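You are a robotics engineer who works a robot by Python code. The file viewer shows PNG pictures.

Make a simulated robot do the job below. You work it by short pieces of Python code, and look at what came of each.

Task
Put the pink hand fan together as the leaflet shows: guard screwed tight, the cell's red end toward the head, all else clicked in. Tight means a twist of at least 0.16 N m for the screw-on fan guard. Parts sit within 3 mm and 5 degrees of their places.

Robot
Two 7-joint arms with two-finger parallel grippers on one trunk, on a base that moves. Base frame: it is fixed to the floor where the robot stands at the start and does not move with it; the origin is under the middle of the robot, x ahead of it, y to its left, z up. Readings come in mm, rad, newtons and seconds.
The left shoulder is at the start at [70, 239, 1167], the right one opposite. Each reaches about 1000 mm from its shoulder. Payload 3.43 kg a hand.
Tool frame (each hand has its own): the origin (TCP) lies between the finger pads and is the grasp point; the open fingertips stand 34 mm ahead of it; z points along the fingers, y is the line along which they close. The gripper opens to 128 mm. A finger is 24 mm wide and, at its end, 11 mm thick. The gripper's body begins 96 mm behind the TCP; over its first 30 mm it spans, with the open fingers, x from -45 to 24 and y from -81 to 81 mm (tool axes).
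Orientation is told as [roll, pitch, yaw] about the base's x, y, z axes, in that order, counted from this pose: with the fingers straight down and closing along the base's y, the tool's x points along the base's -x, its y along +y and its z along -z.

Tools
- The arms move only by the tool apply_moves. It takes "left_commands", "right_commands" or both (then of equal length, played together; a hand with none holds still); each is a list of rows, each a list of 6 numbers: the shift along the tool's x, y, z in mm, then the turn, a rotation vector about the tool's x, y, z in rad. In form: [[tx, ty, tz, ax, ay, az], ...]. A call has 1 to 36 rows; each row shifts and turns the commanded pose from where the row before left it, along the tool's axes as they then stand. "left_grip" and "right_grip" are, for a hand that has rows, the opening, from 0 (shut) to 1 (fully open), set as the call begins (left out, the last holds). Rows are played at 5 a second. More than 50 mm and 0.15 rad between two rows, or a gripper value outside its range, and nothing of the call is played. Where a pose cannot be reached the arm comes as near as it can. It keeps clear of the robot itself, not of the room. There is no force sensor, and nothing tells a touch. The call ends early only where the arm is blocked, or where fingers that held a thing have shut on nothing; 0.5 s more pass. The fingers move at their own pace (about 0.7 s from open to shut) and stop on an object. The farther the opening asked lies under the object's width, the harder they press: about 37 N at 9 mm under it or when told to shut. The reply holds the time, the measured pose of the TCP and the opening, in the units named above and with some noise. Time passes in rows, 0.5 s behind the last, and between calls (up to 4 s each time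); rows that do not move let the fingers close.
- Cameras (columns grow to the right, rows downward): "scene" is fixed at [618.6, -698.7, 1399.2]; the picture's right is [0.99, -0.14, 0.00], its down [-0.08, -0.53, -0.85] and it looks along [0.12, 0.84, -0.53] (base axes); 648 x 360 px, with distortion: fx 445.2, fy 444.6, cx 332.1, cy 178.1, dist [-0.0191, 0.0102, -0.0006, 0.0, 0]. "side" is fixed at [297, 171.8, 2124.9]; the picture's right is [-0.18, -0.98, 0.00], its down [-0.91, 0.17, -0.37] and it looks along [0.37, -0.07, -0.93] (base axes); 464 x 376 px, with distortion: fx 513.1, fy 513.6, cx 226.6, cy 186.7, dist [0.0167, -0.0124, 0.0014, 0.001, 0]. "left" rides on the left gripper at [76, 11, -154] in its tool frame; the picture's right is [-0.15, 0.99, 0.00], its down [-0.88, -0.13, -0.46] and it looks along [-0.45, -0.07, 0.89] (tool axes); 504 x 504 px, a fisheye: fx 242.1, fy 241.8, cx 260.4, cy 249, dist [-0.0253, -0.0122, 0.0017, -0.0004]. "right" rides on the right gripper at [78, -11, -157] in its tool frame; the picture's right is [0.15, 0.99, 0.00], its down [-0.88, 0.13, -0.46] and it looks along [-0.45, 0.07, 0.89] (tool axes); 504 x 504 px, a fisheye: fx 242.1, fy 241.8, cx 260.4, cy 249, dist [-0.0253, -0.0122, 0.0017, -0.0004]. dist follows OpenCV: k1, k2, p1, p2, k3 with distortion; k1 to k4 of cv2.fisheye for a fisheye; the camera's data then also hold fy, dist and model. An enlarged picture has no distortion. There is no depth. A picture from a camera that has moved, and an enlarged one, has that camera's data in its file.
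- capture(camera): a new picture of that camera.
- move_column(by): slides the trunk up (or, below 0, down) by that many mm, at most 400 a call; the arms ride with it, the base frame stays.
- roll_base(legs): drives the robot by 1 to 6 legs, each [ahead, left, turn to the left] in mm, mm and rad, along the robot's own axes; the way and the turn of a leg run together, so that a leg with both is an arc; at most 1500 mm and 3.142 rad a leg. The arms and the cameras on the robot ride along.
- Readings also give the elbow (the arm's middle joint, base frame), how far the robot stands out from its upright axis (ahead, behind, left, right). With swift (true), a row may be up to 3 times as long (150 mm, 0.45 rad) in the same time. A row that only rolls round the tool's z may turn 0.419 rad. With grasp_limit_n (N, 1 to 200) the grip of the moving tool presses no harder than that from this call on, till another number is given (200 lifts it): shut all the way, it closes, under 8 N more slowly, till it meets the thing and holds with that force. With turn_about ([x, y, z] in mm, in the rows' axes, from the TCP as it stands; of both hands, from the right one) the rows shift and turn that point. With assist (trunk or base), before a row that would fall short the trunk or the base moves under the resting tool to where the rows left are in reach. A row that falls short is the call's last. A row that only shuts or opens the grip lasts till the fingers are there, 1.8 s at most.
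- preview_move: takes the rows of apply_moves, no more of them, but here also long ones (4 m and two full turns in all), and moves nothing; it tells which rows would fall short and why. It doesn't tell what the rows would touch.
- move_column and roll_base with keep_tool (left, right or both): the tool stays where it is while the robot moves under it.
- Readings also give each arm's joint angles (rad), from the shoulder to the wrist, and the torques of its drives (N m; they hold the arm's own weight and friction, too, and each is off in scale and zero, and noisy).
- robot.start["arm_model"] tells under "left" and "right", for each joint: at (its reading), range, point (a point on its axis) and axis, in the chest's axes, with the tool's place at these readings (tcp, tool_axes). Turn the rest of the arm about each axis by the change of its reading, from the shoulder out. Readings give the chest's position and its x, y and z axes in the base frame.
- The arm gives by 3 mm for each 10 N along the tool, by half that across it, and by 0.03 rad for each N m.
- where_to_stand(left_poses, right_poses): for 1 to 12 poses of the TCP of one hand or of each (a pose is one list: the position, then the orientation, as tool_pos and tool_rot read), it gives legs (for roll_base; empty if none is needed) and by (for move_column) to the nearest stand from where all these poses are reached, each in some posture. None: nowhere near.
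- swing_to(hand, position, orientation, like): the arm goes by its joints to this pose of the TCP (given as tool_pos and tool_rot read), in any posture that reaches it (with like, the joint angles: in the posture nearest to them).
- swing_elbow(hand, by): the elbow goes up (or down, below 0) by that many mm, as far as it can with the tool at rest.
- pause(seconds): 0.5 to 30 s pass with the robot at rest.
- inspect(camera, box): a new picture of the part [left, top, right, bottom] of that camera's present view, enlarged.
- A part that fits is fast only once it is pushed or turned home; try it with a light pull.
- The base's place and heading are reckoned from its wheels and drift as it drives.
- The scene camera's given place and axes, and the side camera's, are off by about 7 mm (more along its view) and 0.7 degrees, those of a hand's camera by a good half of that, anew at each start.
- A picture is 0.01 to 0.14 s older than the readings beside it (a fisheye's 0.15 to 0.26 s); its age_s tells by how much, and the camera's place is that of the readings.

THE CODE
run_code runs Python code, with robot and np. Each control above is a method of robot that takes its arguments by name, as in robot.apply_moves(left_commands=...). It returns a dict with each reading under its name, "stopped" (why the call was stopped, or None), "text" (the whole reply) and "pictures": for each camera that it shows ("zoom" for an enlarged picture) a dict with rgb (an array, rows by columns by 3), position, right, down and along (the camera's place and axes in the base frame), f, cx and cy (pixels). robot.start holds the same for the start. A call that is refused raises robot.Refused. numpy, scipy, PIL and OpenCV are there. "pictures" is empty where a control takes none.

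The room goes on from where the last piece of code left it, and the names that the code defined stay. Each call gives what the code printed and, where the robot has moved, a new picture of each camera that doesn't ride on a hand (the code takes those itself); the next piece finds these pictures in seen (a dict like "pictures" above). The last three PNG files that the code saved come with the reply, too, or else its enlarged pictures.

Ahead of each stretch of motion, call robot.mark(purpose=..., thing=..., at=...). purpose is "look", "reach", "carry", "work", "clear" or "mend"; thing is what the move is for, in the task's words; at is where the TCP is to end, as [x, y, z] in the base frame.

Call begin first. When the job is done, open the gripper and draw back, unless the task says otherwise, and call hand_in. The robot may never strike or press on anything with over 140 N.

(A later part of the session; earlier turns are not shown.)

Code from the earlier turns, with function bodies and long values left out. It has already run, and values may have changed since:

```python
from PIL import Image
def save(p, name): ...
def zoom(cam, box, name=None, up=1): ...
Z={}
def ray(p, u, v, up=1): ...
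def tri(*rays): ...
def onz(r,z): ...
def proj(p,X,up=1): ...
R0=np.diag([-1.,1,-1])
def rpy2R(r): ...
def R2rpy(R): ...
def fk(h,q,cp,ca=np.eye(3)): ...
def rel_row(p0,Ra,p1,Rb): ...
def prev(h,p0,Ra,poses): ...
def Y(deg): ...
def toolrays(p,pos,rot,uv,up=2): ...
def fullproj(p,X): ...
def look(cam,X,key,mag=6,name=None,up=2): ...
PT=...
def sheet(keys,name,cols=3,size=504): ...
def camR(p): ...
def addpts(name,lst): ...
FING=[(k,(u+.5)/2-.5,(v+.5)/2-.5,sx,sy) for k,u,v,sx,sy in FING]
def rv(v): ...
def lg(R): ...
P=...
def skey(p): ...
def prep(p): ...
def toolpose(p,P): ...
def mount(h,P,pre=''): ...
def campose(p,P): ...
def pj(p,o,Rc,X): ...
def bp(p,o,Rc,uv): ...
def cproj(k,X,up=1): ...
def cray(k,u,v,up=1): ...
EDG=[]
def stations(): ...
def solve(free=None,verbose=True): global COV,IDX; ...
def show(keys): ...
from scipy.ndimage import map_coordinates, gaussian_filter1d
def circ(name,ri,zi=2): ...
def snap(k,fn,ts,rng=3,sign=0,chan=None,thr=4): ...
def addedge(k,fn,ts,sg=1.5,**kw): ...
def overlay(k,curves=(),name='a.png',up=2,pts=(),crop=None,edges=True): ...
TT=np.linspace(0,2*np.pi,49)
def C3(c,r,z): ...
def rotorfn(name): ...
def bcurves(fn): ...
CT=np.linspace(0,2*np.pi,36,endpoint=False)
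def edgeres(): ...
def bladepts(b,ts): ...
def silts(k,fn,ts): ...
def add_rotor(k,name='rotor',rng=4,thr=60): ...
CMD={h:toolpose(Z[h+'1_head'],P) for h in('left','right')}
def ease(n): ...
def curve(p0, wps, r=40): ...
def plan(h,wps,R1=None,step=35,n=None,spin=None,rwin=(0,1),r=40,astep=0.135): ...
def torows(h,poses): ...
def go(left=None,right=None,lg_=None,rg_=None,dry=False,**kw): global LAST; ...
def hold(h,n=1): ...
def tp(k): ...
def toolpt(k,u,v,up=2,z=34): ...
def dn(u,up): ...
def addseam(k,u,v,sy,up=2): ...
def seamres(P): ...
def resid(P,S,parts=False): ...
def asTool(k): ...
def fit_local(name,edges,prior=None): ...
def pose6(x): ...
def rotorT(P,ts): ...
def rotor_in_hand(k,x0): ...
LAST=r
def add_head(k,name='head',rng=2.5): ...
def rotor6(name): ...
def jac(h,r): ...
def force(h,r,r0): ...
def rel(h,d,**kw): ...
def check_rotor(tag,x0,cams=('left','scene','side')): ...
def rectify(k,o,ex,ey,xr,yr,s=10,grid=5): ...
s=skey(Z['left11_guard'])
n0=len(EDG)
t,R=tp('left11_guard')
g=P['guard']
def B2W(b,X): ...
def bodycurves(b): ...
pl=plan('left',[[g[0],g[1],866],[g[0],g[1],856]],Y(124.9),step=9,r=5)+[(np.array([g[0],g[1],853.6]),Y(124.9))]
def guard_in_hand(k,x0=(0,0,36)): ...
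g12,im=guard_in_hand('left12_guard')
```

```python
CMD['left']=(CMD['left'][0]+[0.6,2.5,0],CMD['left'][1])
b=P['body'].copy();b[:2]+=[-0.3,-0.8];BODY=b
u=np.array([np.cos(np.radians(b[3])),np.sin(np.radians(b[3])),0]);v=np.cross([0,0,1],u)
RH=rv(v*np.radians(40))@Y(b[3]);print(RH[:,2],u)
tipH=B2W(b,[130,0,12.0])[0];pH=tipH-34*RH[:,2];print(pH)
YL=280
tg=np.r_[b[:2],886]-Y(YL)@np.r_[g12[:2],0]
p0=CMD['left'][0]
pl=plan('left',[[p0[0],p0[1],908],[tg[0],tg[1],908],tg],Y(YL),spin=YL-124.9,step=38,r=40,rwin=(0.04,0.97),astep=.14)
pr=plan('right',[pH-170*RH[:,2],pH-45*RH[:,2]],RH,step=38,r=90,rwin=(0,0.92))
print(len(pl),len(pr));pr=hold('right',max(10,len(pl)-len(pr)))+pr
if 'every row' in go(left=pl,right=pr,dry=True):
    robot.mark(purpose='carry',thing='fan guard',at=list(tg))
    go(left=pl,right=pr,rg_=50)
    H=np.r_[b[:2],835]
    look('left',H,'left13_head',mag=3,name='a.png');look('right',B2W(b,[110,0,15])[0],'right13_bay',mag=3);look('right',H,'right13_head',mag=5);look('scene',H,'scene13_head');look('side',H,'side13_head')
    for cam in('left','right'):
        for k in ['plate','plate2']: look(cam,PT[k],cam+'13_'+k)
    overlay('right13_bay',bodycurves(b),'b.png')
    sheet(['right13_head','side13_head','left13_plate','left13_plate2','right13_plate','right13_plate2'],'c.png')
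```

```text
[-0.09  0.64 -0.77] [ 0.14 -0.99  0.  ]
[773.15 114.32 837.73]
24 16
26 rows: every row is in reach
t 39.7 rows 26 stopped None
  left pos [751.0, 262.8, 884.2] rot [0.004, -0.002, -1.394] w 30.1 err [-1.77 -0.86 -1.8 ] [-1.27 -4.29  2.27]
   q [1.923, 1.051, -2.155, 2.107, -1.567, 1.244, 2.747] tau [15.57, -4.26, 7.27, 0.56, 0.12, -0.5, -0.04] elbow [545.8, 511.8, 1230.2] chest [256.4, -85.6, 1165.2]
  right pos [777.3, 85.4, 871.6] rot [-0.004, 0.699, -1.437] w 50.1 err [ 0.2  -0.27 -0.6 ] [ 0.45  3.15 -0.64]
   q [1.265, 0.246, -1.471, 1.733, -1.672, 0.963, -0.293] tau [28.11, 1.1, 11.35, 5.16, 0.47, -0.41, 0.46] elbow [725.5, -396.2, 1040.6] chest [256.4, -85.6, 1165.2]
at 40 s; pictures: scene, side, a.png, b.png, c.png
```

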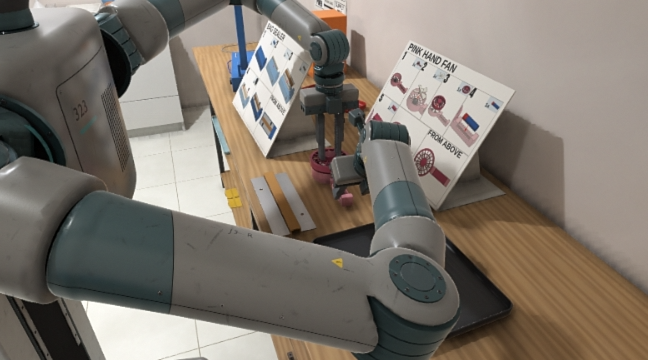

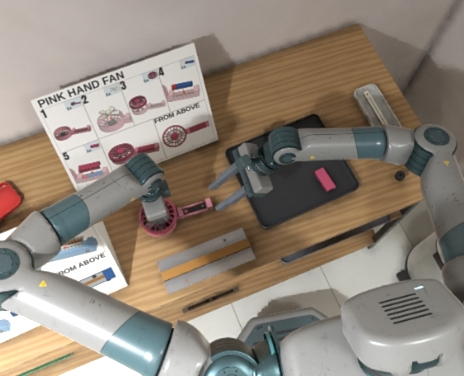

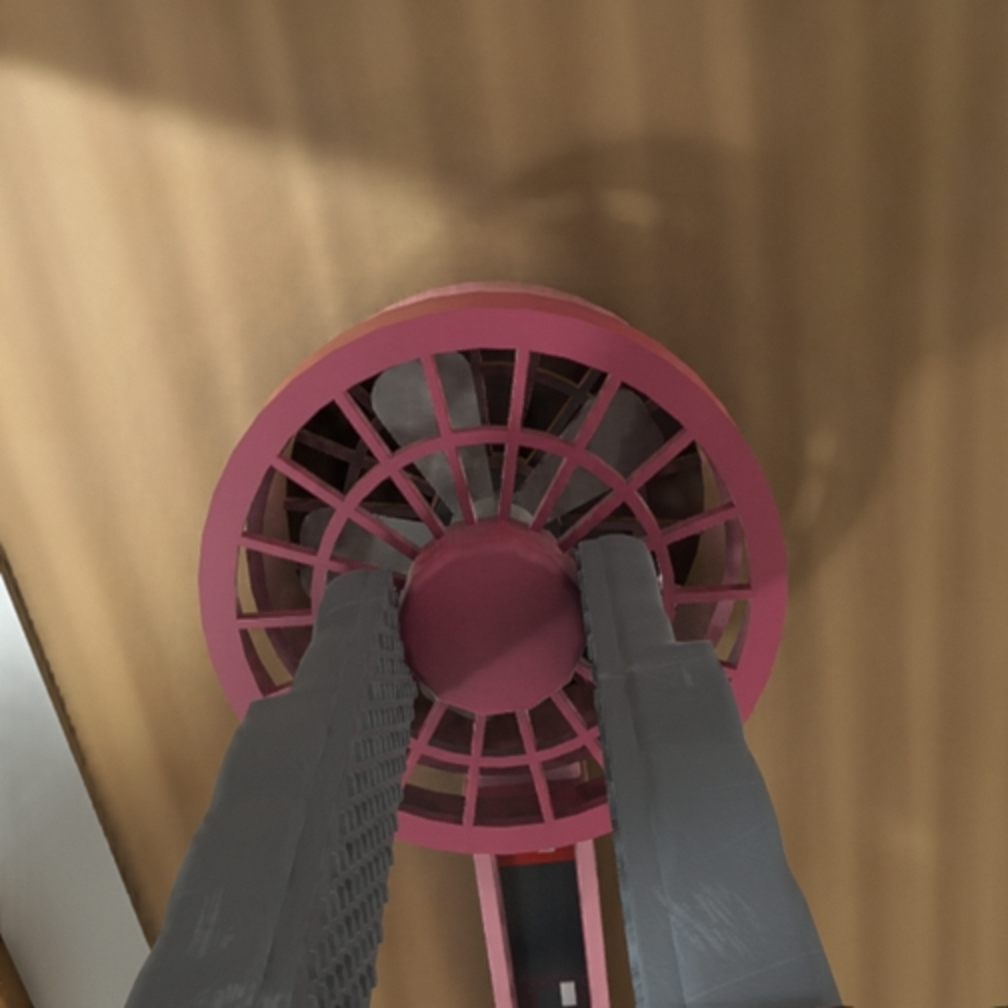

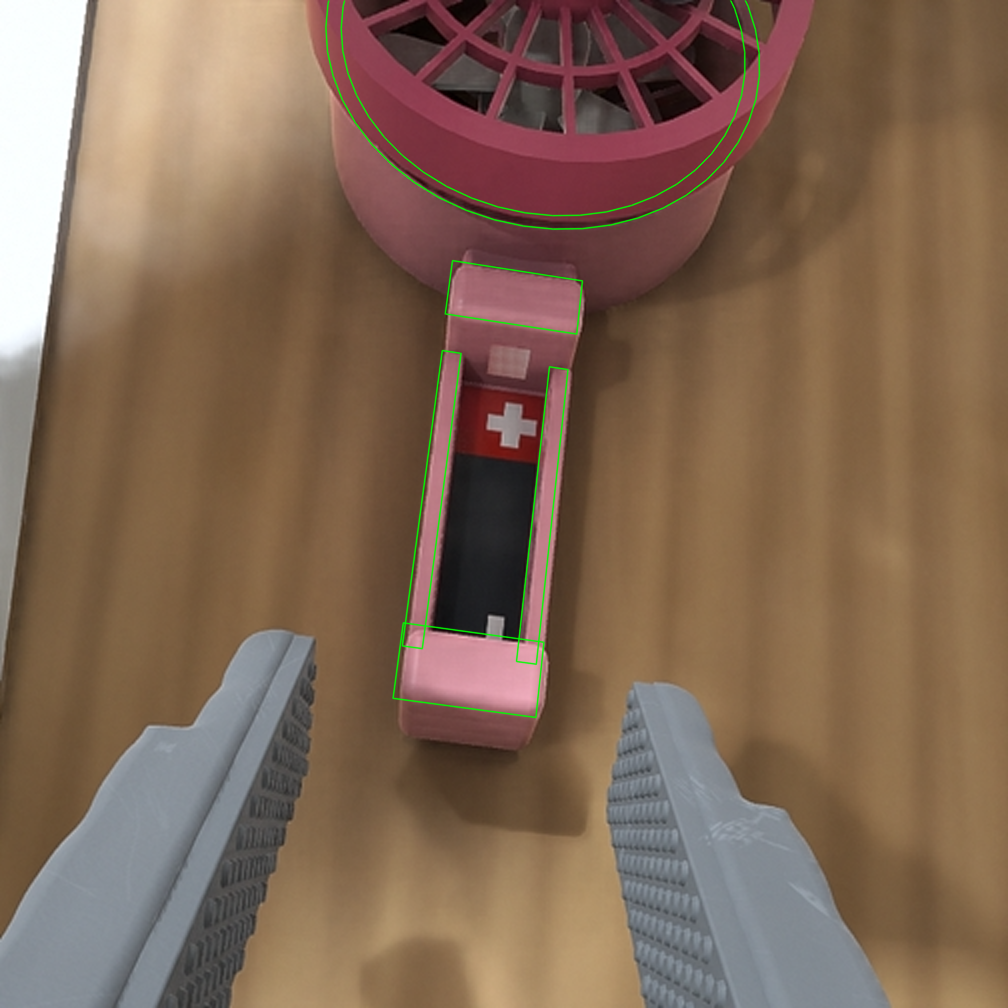

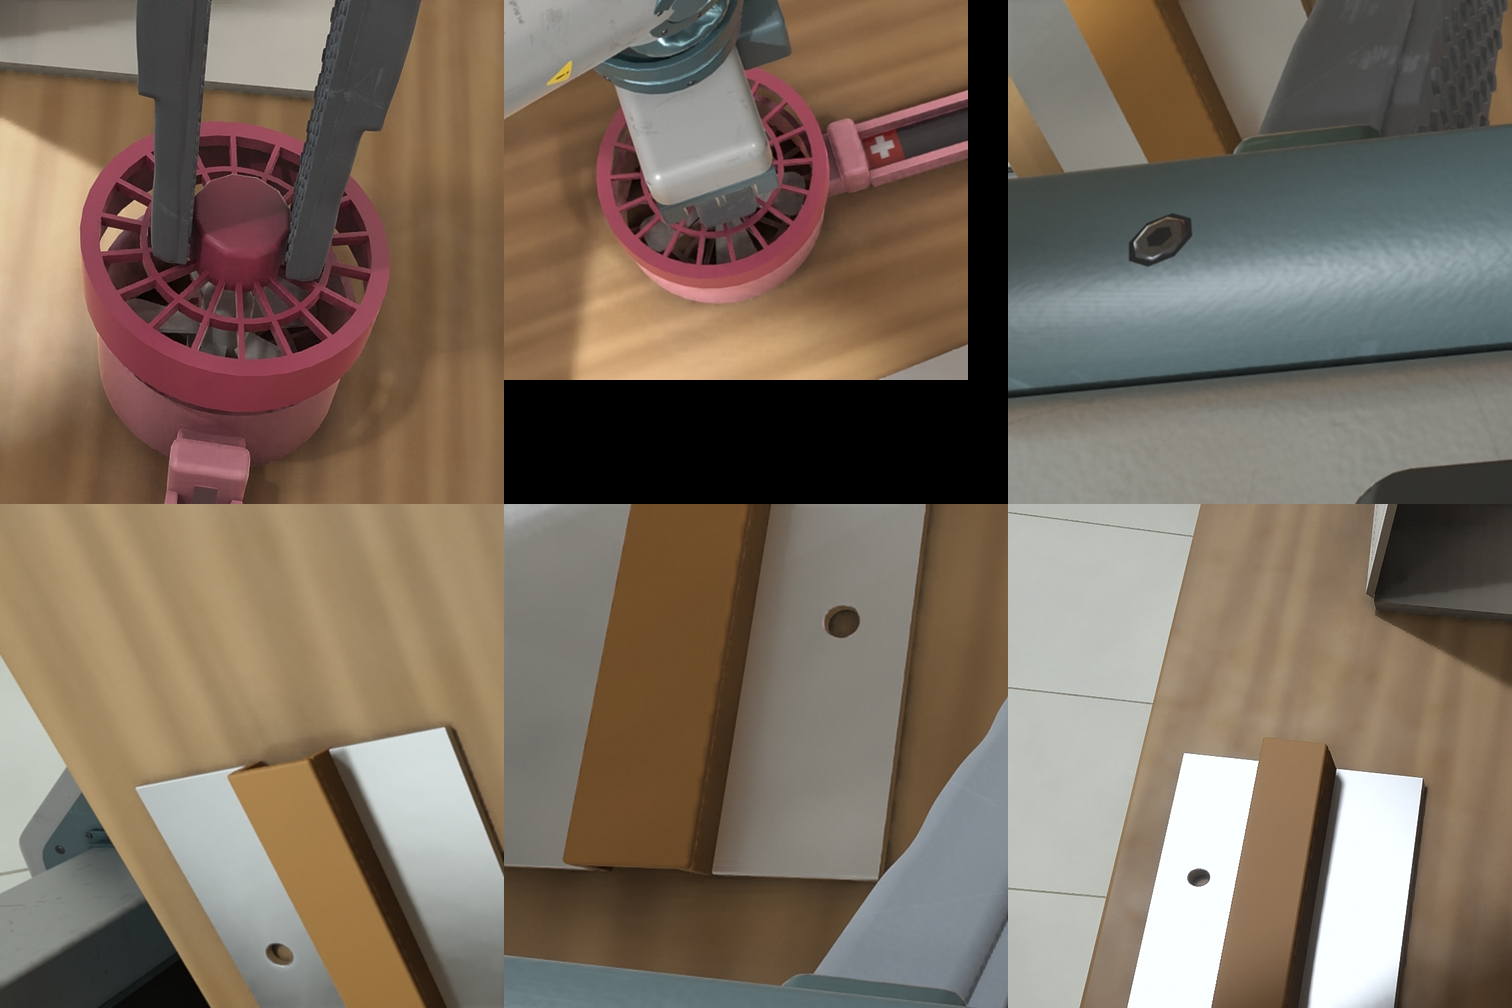

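```python
addpts('hA',[('right13_plate',842,621)]);addpts('P3',[('right13_plate',878,878)]);addpts('hB',[('right13_plate2',1198.5,877.5),('left13_plate2',279,954)])
addpts('P1',[('right13_plate2',1183,753),('left13_plate2',136,788)]);addpts('P2',[('right13_plate2',1423,778),('left13_plate2',445,727)])
addseam('right13_bay',294,635,-1)
FING.append(('right13_bay',dn(314,2),dn(637,2),1,-1));FING.append(('right13_bay',dn(635,2),dn(683,2),1,1))
solve(free=[skey(Z['right13_bay']),skey(Z['left13_head'])],verbose=False)
P['bshape']=np.array([13.0,9.35,13.3]);P['byaw0']=np.array([-82.15]);P.pop('body');P['body1']=b.copy()
def bpose(P,name): return np.r_[P['head'][:2],P['head'][2]-27.5,P['byaw0']] if name=='body0' else P[name]
def wallfn(name):
    def fn(P,ts):
        i=np.floor(ts).astype(int);f=ts%1;z,wi,wo=P['bshape']
        y=np.array([-wo,-wi,wi,wo])[i];x=np.where(i%2==0,70+f*59,129-f*59)
        return B2W(bpose(P,name),np.c_[x,y,np.full(len(ts),z)])
    return fn
def rimfn(name,i):
    return lambda P,ts: np.c_[P['head'][i]*np.cos(ts),P['head'][i]*np.sin(ts),np.full(len(ts),27.5)]+bpose(P,name)[:3]
WT=np.array([i+f for i in range(4) for f in np.linspace(.02,.98,10)])
def add_walls(k,name,rng=2.5): return addedge(k,wallfn(name),WT,rng=rng,sign=-1,thr=12)
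P['guard13']=np.r_[b[:2]+[-1,-1],848.5,0,0,0]
def guardfn(name,i):
    def fn(P,ts):
        t,R=pose6(P[name]);rad=P['guard'][i];return np.c_[rad*np.cos(ts),rad*np.sin(ts),0*ts]@R.T+t
    return fn
GT=np.linspace(0,2*np.pi,60,endpoint=False)
n0=len(EDG)
for rng in(4,2.5):
    del EDG[n0:]
    for k in['left1_bay','left0_bay','left7_bay','side1_bay','left2_bay']: add_walls(k,'body0',2)
    for k in['right13_bay','left13_head','side13_head']: add_walls(k,'body1',rng)
    for k in['scene11_head','side11_head']: addedge(k,rimfn('body1',4),CT,rng=2.5,sign=1,thr=15);addedge(k,rimfn('body1',3),CT,rng=2.5,sign=-1,thr=15)
    for k in['left13_head','right13_head','side13_head']: addedge(k,guardfn('guard13',4),GT,rng=rng+1,sign=1,chan=[1,-1,0],thr=8)
    solve(free=['bshape','byaw0','body1','guard13',skey(Z['right13_bay']),skey(Z['left13_head'])],verbose=False)
solve();show(['head','byaw0','body1','bshape','guard13','left','right'])
t,R=tp('left13_head');print('guard in tool',R.T@(P['guard13'][:3]-t),'guard-body',P['guard13'][:3]-P['body1'][:3])
t,R=tp('right13_bay');b=P['body1'];print('right tip in body',rv([0,0,-np.radians(b[3])])@(t+34*R[:,2]-b[:3]))
overlay('right13_bay',bodycurves(b),'a.png');overlay('right13_head',[guardfn('guard13',i)(P,TT) for i in(3,4)],'b.png')
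```

```text
rms pts 0.6801008461868348 fing 0.6210956399490555
  out ('P3', 'side0_plate', 248, 99) [-2.02  0.54]
  out ('c1', 'side0_cover', 171, 144) [ 1.71 -2.11]
  out ('hub', 'side0_rotor', 234, 186) [-2.48  0.37]
head [752.04 264.81 827.66  45.92  42.74] +- [0.24 0.23 0.43 0.05 0.05]
byaw0 [-82.01] +- [0.06]
body1 [751.57 264.06 800.1  -81.69] +- [0.25 0.26 0.45 0.09]
bshape [12.23  9.4  13.47] +- [0.24 0.05 0.05]
guard13 [    741.13     265.64     843.7   663786.19 1028597.04 2186814.36] +- [  0.24   0.25   0.44   0.13 825.39 488.34]
left [ 8.31  3.12 -7.22 -0.18  0.44 -5.42] +- [0.31 0.22 0.38 0.92 1.26 0.8 ]
right [-3.08  5.23  4.37  4.69 -3.32  4.06] +- [0.32 0.27 0.36 1.13 1.38 0.86]
left13_head tool [751.53 263.3  884.39] rpy mrad [    1.62    -0.38 -1391.01] tips [751.58 263.3  850.39]
guard in tool [ 4.17 -9.87 40.67] guard-body [-10.44   1.58  43.6 ]
right13_bay tool [776.89  85.51 871.79] rpy mrad [   -6.68   696.27 -1434.52] tips [773.7  107.08 845.7 ]
right tip in body [158.52  -0.79  45.6 ]
at 40 s; pictures: a.png, b.png
```

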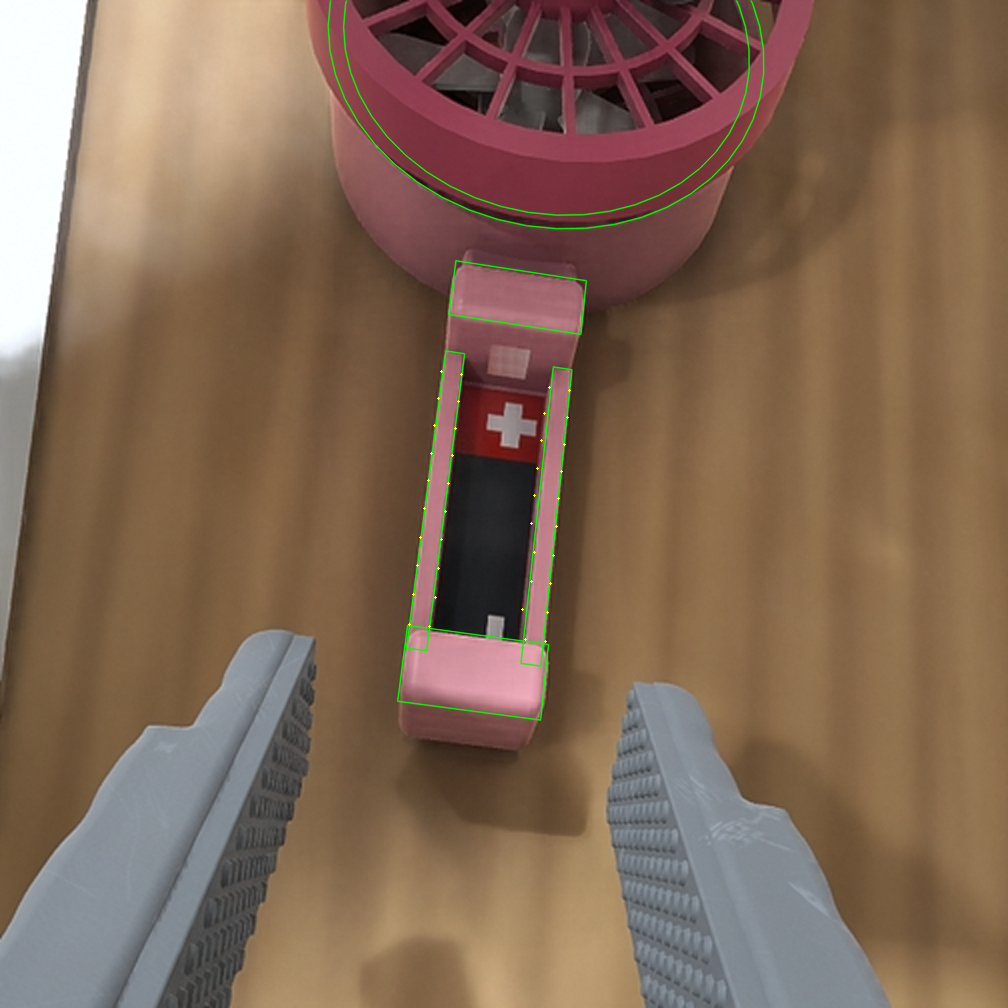

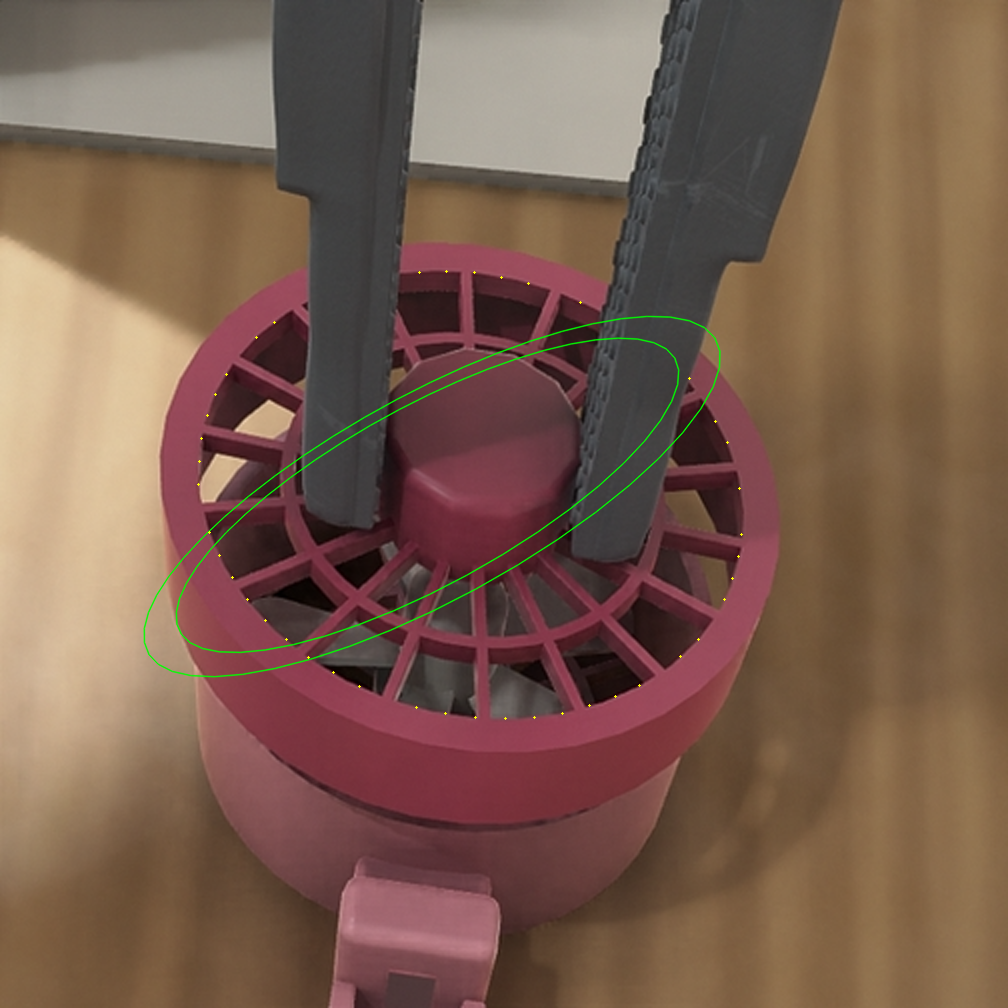

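```python
def guardfn(name,i,dz=0):
    def fn(P,ts):
        x=P[name];R=rv(np.radians([x[3],x[4],0]));rad=P['guard'][i];return np.c_[rad*np.cos(ts),rad*np.sin(ts),0*ts+dz]@R.T+x[:3]
    return fn
del EDG[-3:];P.pop('guard13');solve(verbose=False)
t,R=tp('left13_head');P['guard13']=np.r_[t+R@g12[:3],0,0];n0=len(EDG)
for rng in(4,2.5):
    del EDG[n0:]
    for k in['left13_head','right13_head','side13_head']: addedge(k,guardfn('guard13',4),GT,rng=rng,sign=1,chan=[1,-1,0],thr=8)
    solve(free=['guard13',skey(Z['right13_bay']),skey(Z['left13_head'])],verbose=False)
solve();show(['head','byaw0','body1','bshape','guard13','left','right'])
t,R=tp('left13_head');print('guard in tool',R.T@(P['guard13'][:3]-t),'guard-body',P['guard13'][:3]-P['body1'][:3])
t,R=tp('right13_bay');b=P['body1'];print('right tip in body',rv([0,0,-np.radians(b[3])])@(t+34*R[:,2]-b[:3]))
overlay('right13_head',[guardfn('guard13',i)(P,TT) for i in(3,4)]+[guardfn('guard13',3,-15.3)(P,TT)]+bodycurves(b)[:1]+[C3(b,45.9,b[2])],'b.png')
```

```text
left13_head tool [752.11 263.05 884.41] rpy mrad [    2.52     0.17 -1393.96] tips [752.19 263.07 850.41]
rms pts 0.6524267565886507 fing 0.503739010941869
  out ('c1', 'side0_cover', 171, 144) [ 1.71 -2.02]
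  out ('hub', 'side0_rotor', 234, 186) [-2.15  0.3 ]
head [752.45 265.41 827.48  45.92  42.74] +- [0.24 0.23 0.43 0.05 0.05]
byaw0 [-82.14] +- [0.06]
body1 [751.96 264.71 799.89 -81.84] +- [0.25 0.26 0.45 0.1 ]
bshape [12.22  9.4  13.47] +- [0.24 0.05 0.05]
guard13 [752.08 263.95 849.41  -0.28   0.17] +- [0.24 0.24 0.44 0.19 0.25]
left [ 8.03  3.46 -7.25  0.44  1.45 -3.27] +- [0.31 0.22 0.38 0.92 1.27 0.81]
right [-3.47  5.19  4.18  3.98 -1.13  5.44] +- [0.32 0.26 0.36 1.13 1.39 0.86]
left13_head tool [752.31 262.78 884.64] rpy mrad [    2.75    -0.05 -1395.5 ] tips [752.4  262.79 850.64]
guard in tool [ 1.2  -0.12 35.22] guard-body [ 0.12 -0.75 49.52]
right13_bay tool [776.81  85.42 871.64] rpy mrad [   -7.03   697.12 -1438.4 ] tips [773.69 107.02 845.57]
right tip in body [159.17  -0.88  45.68]
at 40 s; pictures: b.png
```

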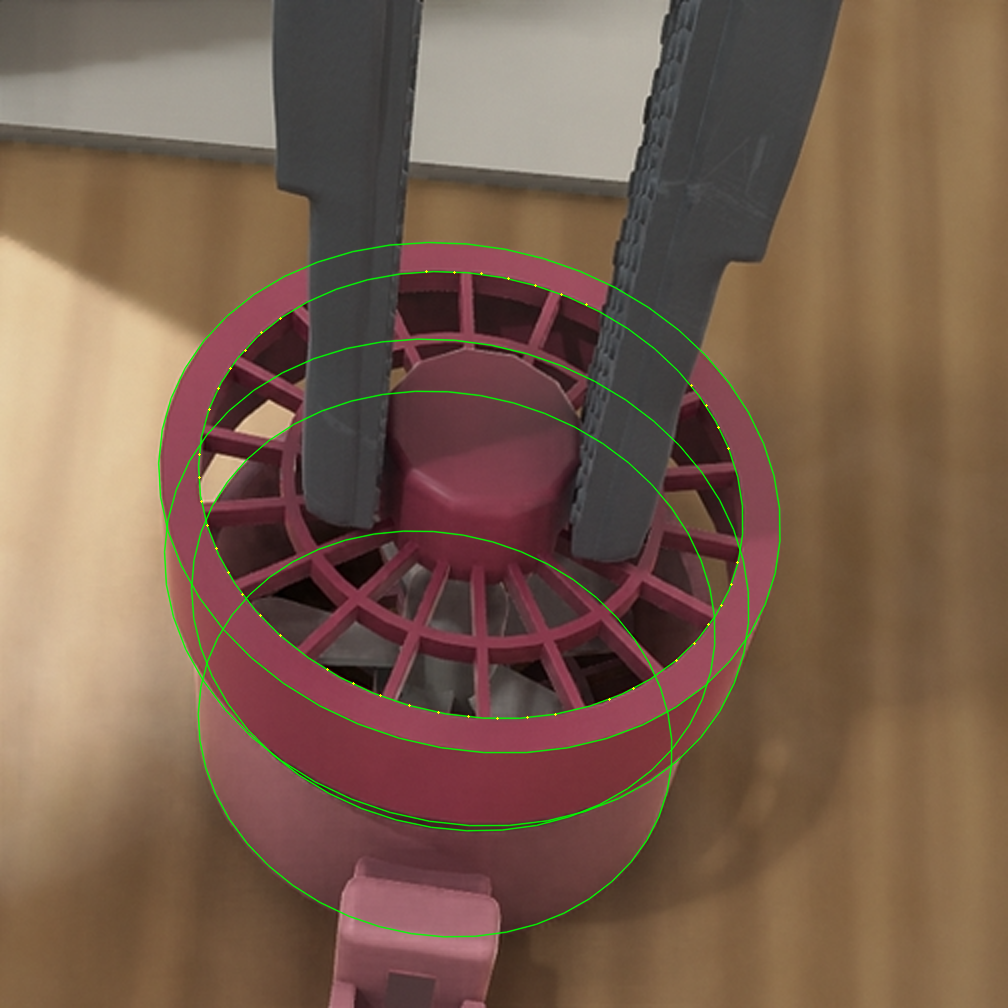

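```python
r0=LAST
b=P['body1'];u=np.array([np.cos(np.radians(b[3])),np.sin(np.radians(b[3])),0]);v=np.cross([0,0,1],u)
RH=rv(v*np.radians(40))@Y(b[3]);pH=B2W(b,[130,0.3,12.5])[0]-34*RH[:,2]
robot.mark(purpose='carry',thing='fan guard',at=[752.3,263.6,873])
r=go(left=rel('left',[0.3,0.75,-13],n=7),right=plan('right',[pH],RH,n=7));print(force('left',r,r0))
def check_guard(tag,bb=None,cams=('left','right','side','scene'),pic=True):
    bb=BODY if bb is None else bb
    H=np.r_[bb[:2],828]
    for cam in cams: look(cam,H,cam+tag,mag={'left':3,'right':4.5}.get(cam,6))
    look('right',B2W(bb,[100,0,15])[0],'right'+tag+'b',mag=3);look('side',B2W(bb,[80,0,15])[0],'side'+tag+'b')
    gi,_=guard_in_hand('left'+tag,g12);t,R=toolpose(Z['left'+tag],P)
    x0=np.r_[t+R@gi[:3],0,0];P['_G']=x0.copy()
    ks=[c_+tag for c_ in cams if c_[0]=='s']
    for rng in(4,2):
        e=[(k,guardfn('_G',4))+snap(k,guardfn('_G',4),GT,rng=rng,sign=1,chan=[1,-1,0],thr=8) for k in ks];o=fit_local('_G',e,(x0,np.array([1,1,.7,1,1])))
    G=o[0].copy();print('guard (fixed cams)',G,o[1],'by arm',x0[:3])
    k='right'+tag
    for rng in(6,2):
        e=[(k,guardfn('_G',4))+snap(k,guardfn('_G',4),GT,rng=rng,sign=1,chan=[1,-1,0],thr=8)];o=fit_local('_G',e,(G,np.array([1,1,1,2,2])))
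    print('guard (right cam)',o[0],o[1])
    if pic:
        overlay(k,[guardfn('_G',3,-15)(P,TT),C3(bb,45.9,bb[2])],'a.png');overlay('scene'+tag,[],'b.png',3,crop=(500,150,1500,1000))
    P.pop('_G');return G,gi
BODY=b.copy();G14,gi=check_guard('14');overlay('right14b',bodycurves(b),'c.png')
```

```text
t 41.4 rows 7 stopped None
  left pos [752.1, 264.0, 875.0] rot [0.004, -0.002, -1.396] w 30.1 err [-0.97 -0.41  2.  ] [-1.27 -4.29  0.27]
   q [1.899, 1.049, -2.159, 2.101, -1.588, 1.229, 2.751] tau [14.32, -4.85, 6.0, -0.28, -0.15, -0.58, -0.09] elbow [552.7, 512.0, 1224.5] chest [255.9, -84.8, 1166.7]
  right pos [771.4, 114.1, 840.2] rot [-0.003, 0.697, -1.436] w 50.1 err [-2.42 -0.33  1.76] [-1.44  2.12 -5.72]
   q [1.222, 0.18, -1.501, 1.663, -1.723, 0.93, -0.3] tau [26.89, -0.45, 10.83, 4.87, 0.4, -0.58, 0.38] elbow [723.9, -369.6, 1023.3] chest [255.9, -84.8, 1166.7]
[ 1.25  0.36 -4.32]
guard in hand [ 1.22 -0.18 35.57  0.   -0.42 -0.1 ] [0.08 0.06 0.24 0.01 0.32 0.27] 0.21390299813400343 125
guard (fixed cams) [752.11 264.32 838.78  -0.06   0.11] [0.1  0.1  0.18 0.25 0.31] by arm [751.86 265.12 839.43]
guard (right cam) [751.46 266.1  839.37   0.02  -0.09] [0.09 0.36 0.32 0.16 0.18]
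at 41 s; pictures: scene, side, a.png, b.png, c.png
```

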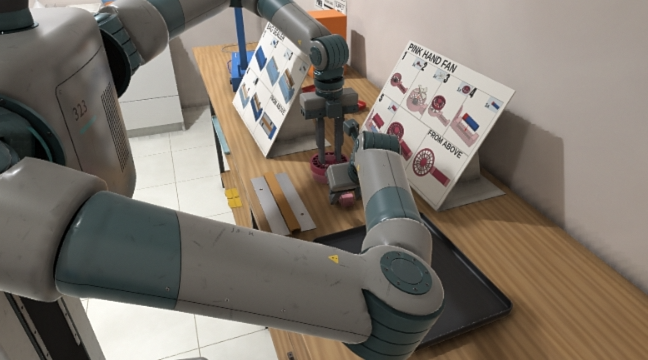

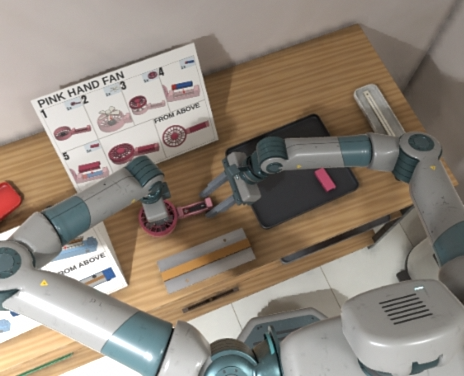

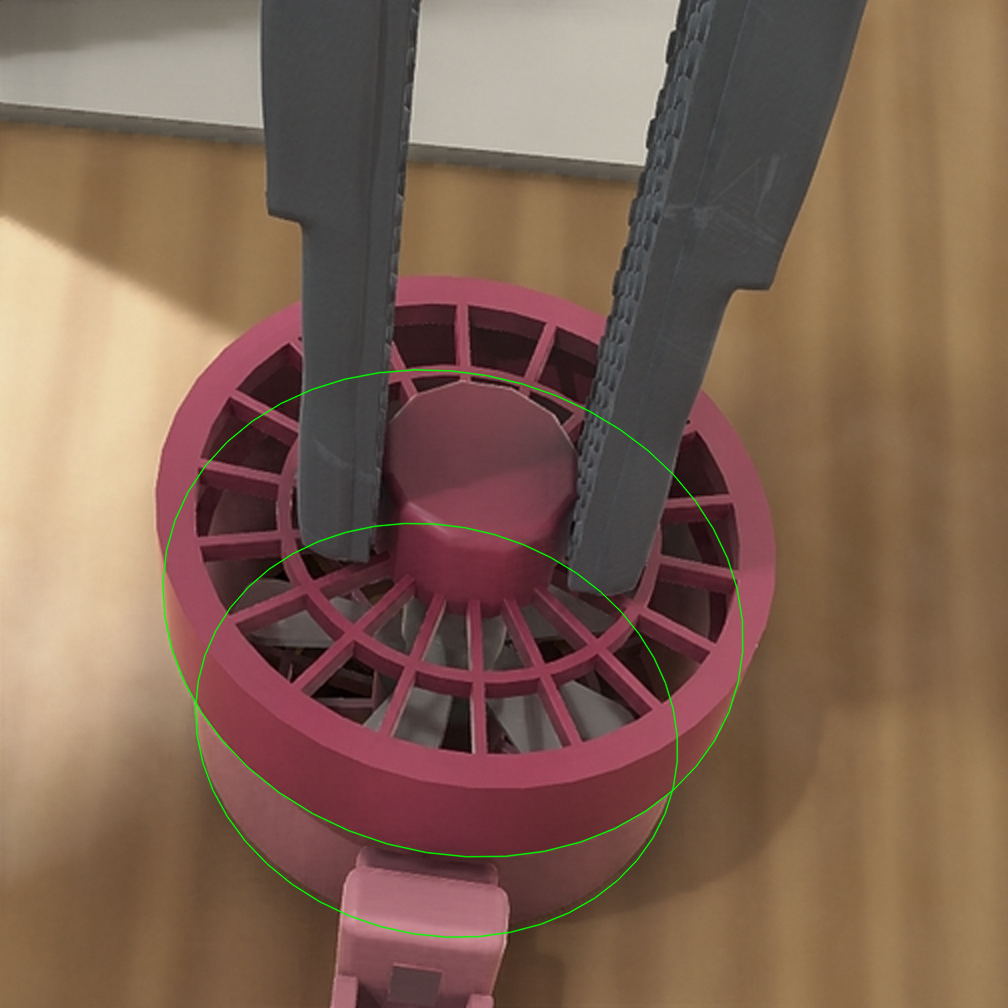

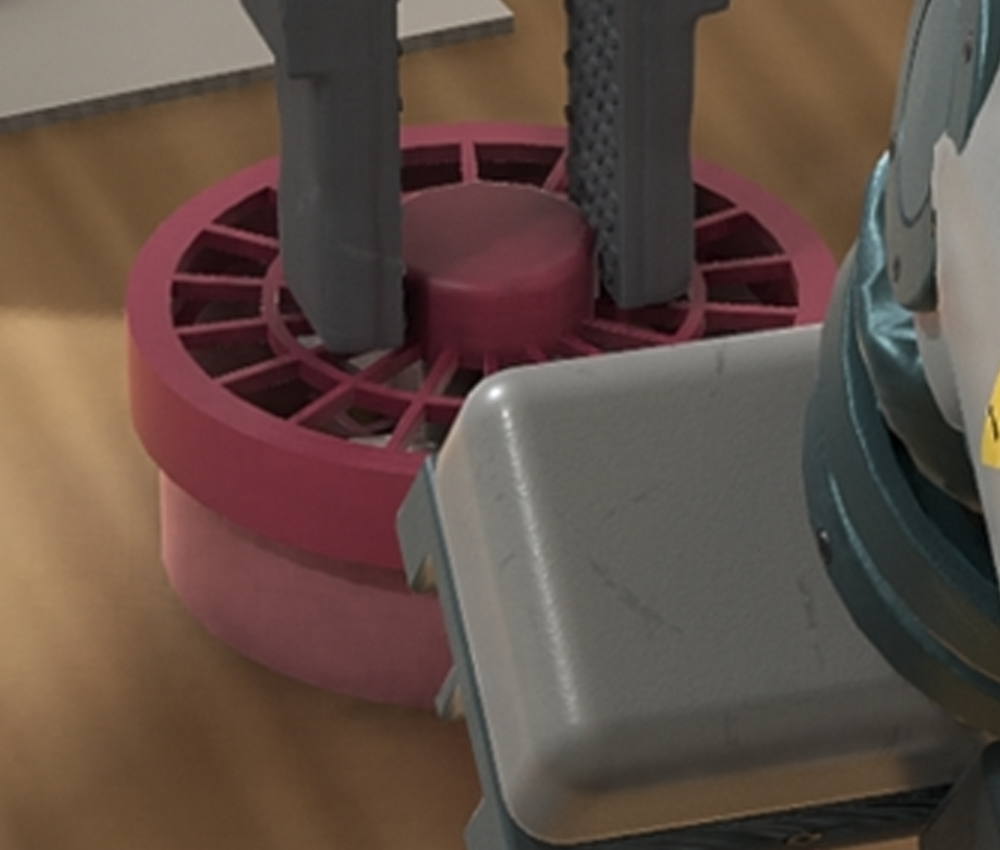

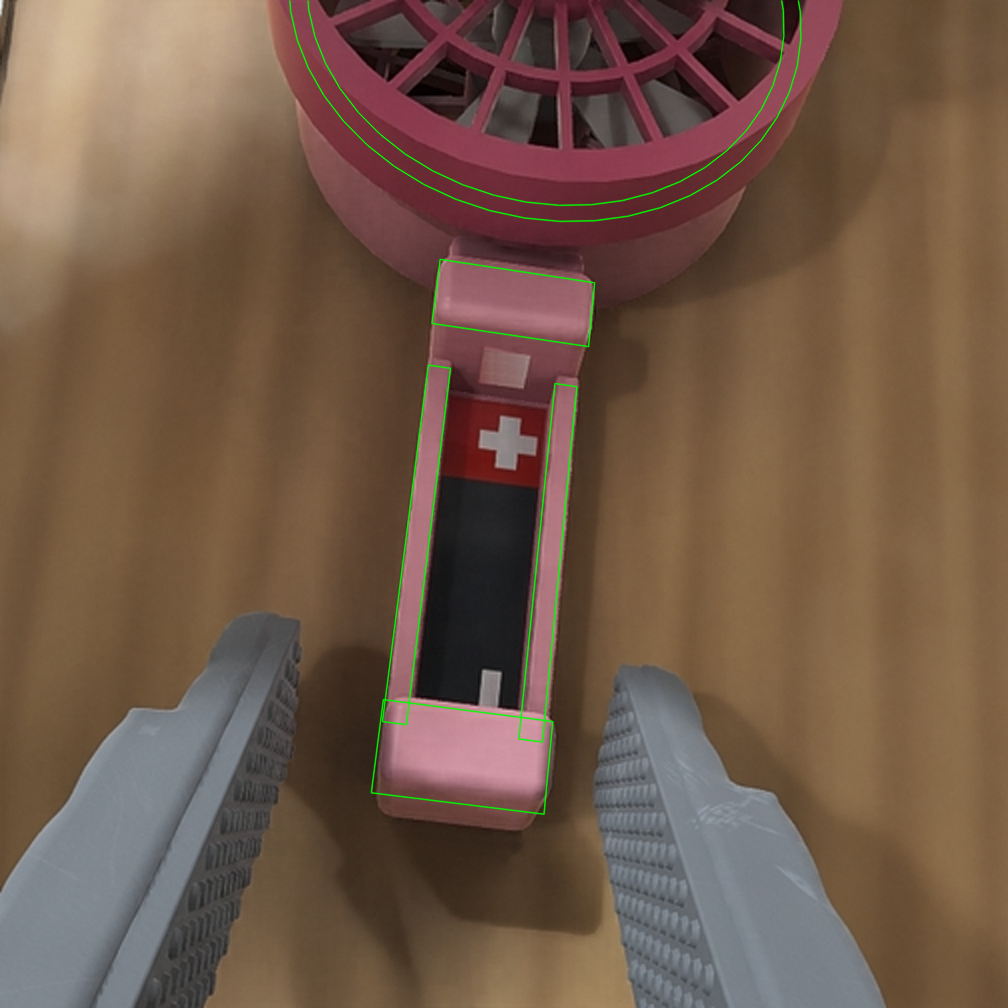

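```python
robot.mark(purpose='reach',thing='fan handle',at=list(pH))
r=go(right=rel('right',[1.0,0,0],n=1)*1+[(CMD['right'][0]+[1.0,0,0],CMD['right'][1])]*2,rg_=0,grasp_limit_n=20)
def screw(deg,dz,astep=0.14,n=None):
    p0,Ra=CMD['left'];c0=p0+Ra@np.r_[gi[:2],0]
    if n is None:
        n=1
        while np.diff(np.r_[0,ease(n)]).max()*np.radians(abs(deg))>astep: n+=1
    out=[]
    for s in ease(n):
        R=rv([0,0,-np.radians(deg)*s])@Ra;out.append((c0+[0,0,dz*s]-R@np.r_[gi[:2],0],R))
    return out
def spoke_angle(k,cen,R=np.eye(3)):
    # phase of the 18 spokes, degrees mod 20
    a=np.radians(np.arange(0,360,.25));acc=0
    im=Z[k]['rgb'].astype(float);ch=im[...,0]-im[...,1]
    for rad in np.arange(34,41,1.):
        uv=cproj(k,np.c_[rad*np.cos(a),rad*np.sin(a),0*a]@R.T+cen);acc=acc+(map_coordinates(ch,[uv[:,1],uv[:,0]],order=1)**2*np.exp(18j*a)).sum()
    return np.degrees(np.angle(acc))/18%20
def spokes(tag,G,gi): print('spokes: in hand %.2f  scene %.2f right %.2f'%(spoke_angle('left'+tag+'T',gi[:3],R0),spoke_angle('scene'+tag,G[:3]),spoke_angle('right'+tag,G[:3])),'hand yaw %.2f'%np.degrees(Z['left'+tag]['tr'][2]))
spokes('14',G14,gi)
if 24<r['right_grip_width']<28:
    robot.mark(purpose='work',thing='fan guard',at=[752.3,263.6,867])
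    r=go(left=screw(100,-1.5));print(force('left',r,r0))
    G15,gi=check_guard('15');spokes('15',G15,gi);overlay('right15b',bodycurves(b),'c.png')
```

```text
t 42.6 rows 3 stopped None
  right pos [773.8, 114.3, 839.6] rot [-0.002, 0.695, -1.43] w 26.9 err [-1.02 -0.13  1.16] [-3.32  1.08 -0.36]
   q [1.222, 0.178, -1.501, 1.656, -1.717, 0.934, -0.311] tau [28.08, -0.73, 10.91, 5.88, 0.44, -0.38, 0.36] elbow [726.0, -365.5, 1023.8] chest [256.0, -84.9, 1166.7]
spokes: in hand 5.28  scene 5.62 right 5.10 hand yaw -79.98
t 46.4 rows 16 stopped None
  left pos [750.7, 265.1, 874.0] rot [0.005, 0.004, -3.132] w 30.1 err [-0.76 -0.3   2.5 ] [-4.98 -4.02  9.58]
   q [1.892, 1.058, -2.152, 2.103, -1.593, 1.227, 1.009] tau [13.65, -4.41, 5.5, 1.44, 0.25, -0.6, -0.16] elbow [547.9, 512.5, 1223.2] chest [255.9, -85.6, 1167.1]
[-0.4  -0.75 -4.93]
guard in hand [ 1.24 -0.2  35.48 -0.   -0.43 -0.44] [0.07 0.06 0.2  0.01 0.33 0.27] 0.19909763390799795 144
guard (fixed cams) [752.23 264.2  837.96   0.04   0.11] [0.11 0.11 0.18 0.26 0.29] by arm [752.08 265.13 838.52]
guard (right cam) [752.65 264.97 838.77  -0.01   0.04] [0.09 0.37 0.32 0.2  0.16]
spokes: in hand 5.31  scene 6.32 right 6.05 hand yaw -179.45
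at 46 s; pictures: scene, side, a.png, b.png, c.png
```

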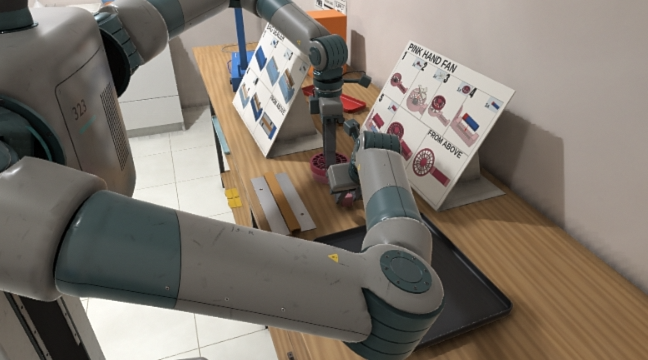

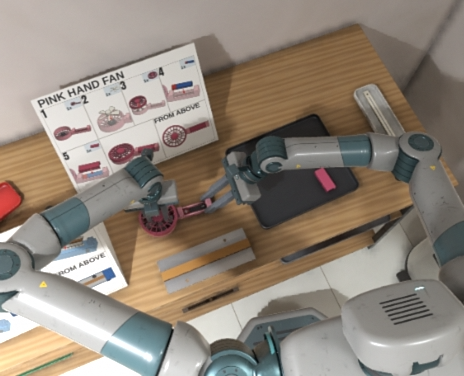

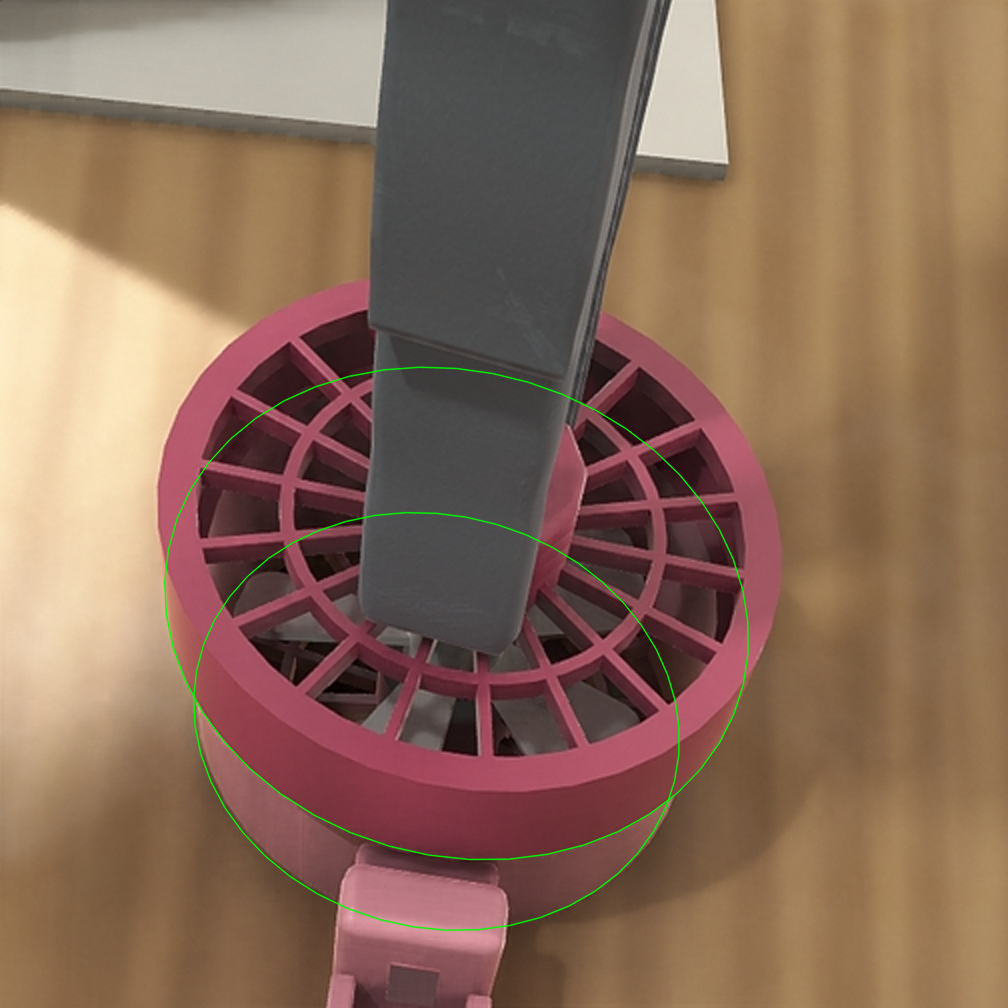

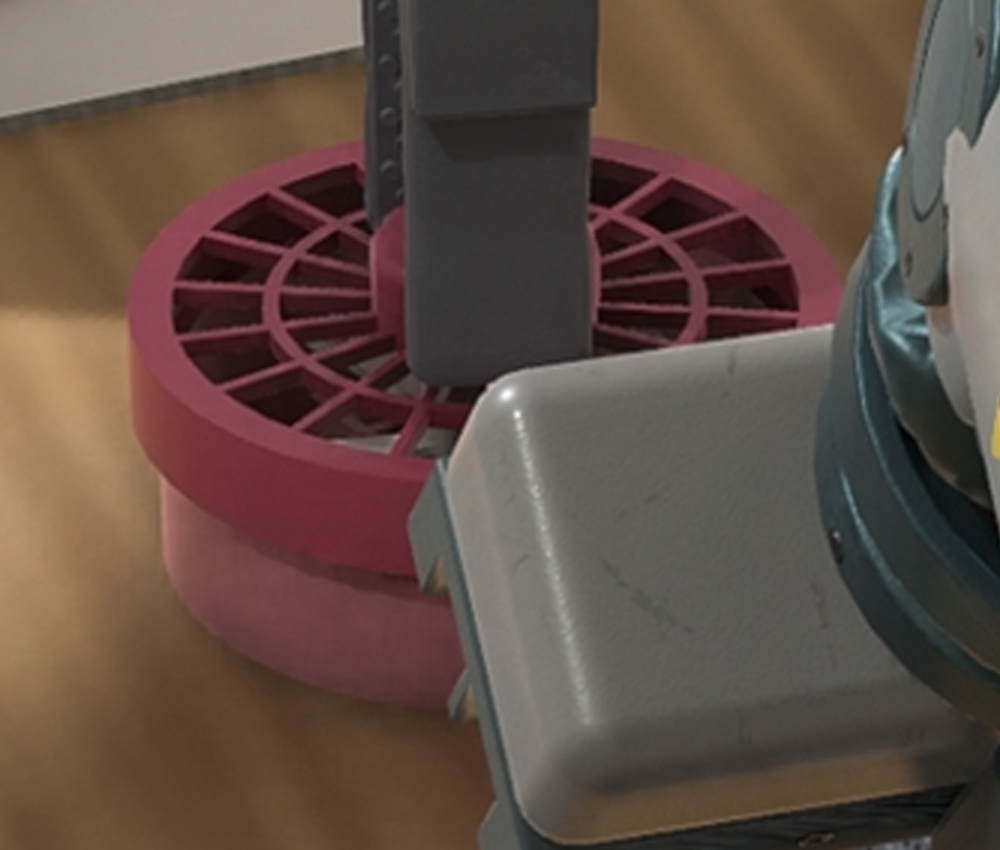

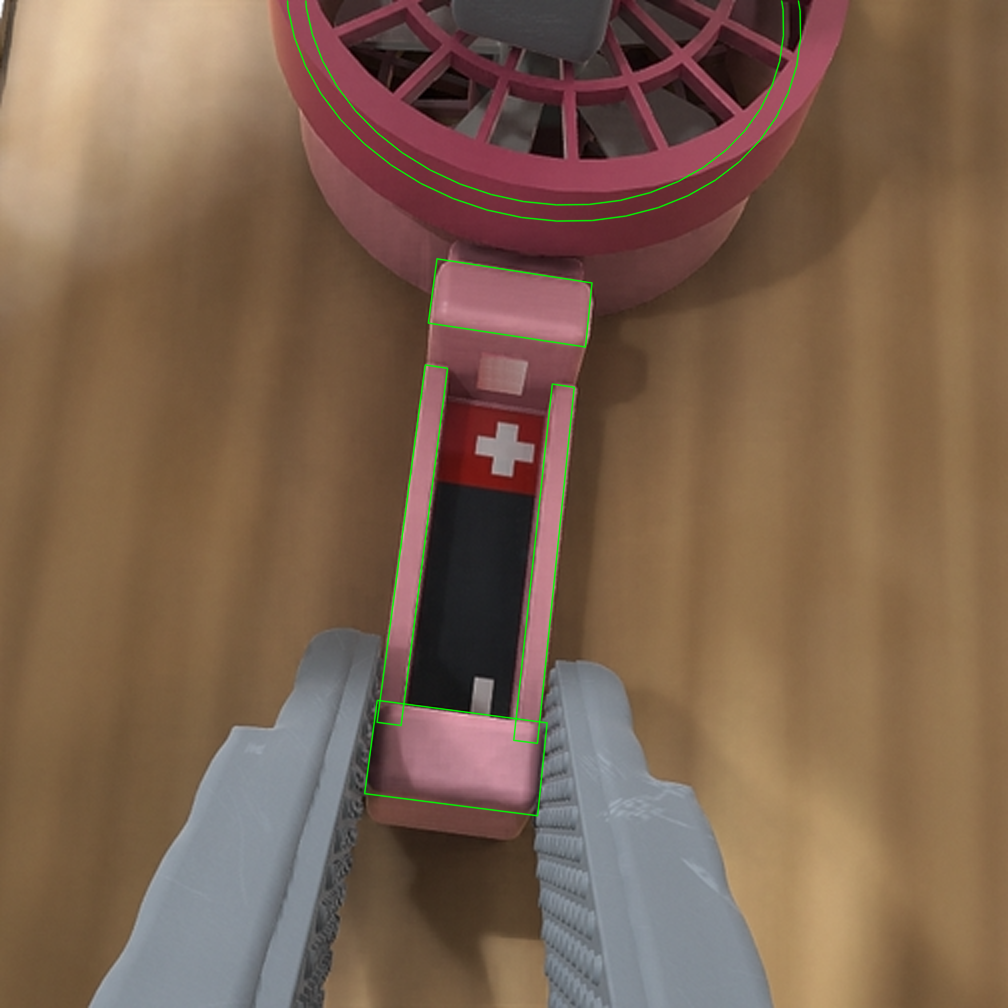

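```python
def inhand_spoke(tag):
    look('left',np.r_[BODY[:2],830],'left'+tag,mag=3);g_,_=guard_in_hand('left'+tag,gi);return spoke_angle('left'+tag+'T',g_[:3],R0)
r=go(left=screw(110,-0.7),grasp_limit_n=10);print(force('left',r,r0))
a=inhand_spoke('16');print('spoke in hand',a)
if abs(a-5.3)<1 and abs(r['left_joint torques'][6])<0.33:
    r=go(left=screw(113,-0.9));print(force('left',r,r0))
G17,gi=check_guard('17');spokes('17',G17,gi);overlay('left17',[],'c.png')
```

```text
t 50.1 rows 17 stopped None
  left pos [753.8, 266.6, 872.7] rot [-0.004, 0.004, 1.229] w 30.1 err [ 0.87 -0.23  1.9 ] [-5.12 -2.41  7.28]
   q [1.899, 1.052, -2.166, 2.094, -1.585, 1.22, -0.922] tau [13.45, -2.97, 5.0, -0.72, -0.18, -0.46, -0.14] elbow [547.5, 511.5, 1225.3] chest [255.9, -85.7, 1166.8]
[ 1.18  1.15 -6.69]
guard in hand [ 1.3  -0.09 35.22 -0.    0.04 -0.22] [0.08 0.07 0.27 0.01 0.35 0.26] 0.14129546570399162 127
spoke in hand 5.5861330033011845
t 54.0 rows 18 stopped None
  left pos [753.5, 264.2, 871.2] rot [-0.002, -0.005, -0.743] w 30.1 err [-0.23 -0.7   1.3 ] [-4.86 -2.31  7.49]
   q [1.906, 1.045, -2.176, 2.094, -1.583, 1.211, -2.892] tau [13.01, -3.63, 4.94, -0.04, 0.04, -0.65, -0.17] elbow [549.3, 513.9, 1224.1] chest [255.4, -84.9, 1165.3]
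[ 0.77 -0.06 -7.33]
guard in hand [ 1.29 -0.14 35.28 -0.    0.08  0.28] [0.07 0.06 0.2  0.01 0.3  0.23] 0.17055687798673938 148
guard (fixed cams) [752.34 264.25 836.04   0.05   0.19] [0.1  0.11 0.2  0.25 0.33] by arm [752.54 264.8  835.91]
guard (right cam) [752.56 265.01 836.95   0.01   0.04] [0.09 0.36 0.32 0.21 0.19]
spokes: in hand 5.64  scene 3.63 right 3.85 hand yaw -42.57
at 54 s; pictures: scene, side, a.png, b.png, c.png
```

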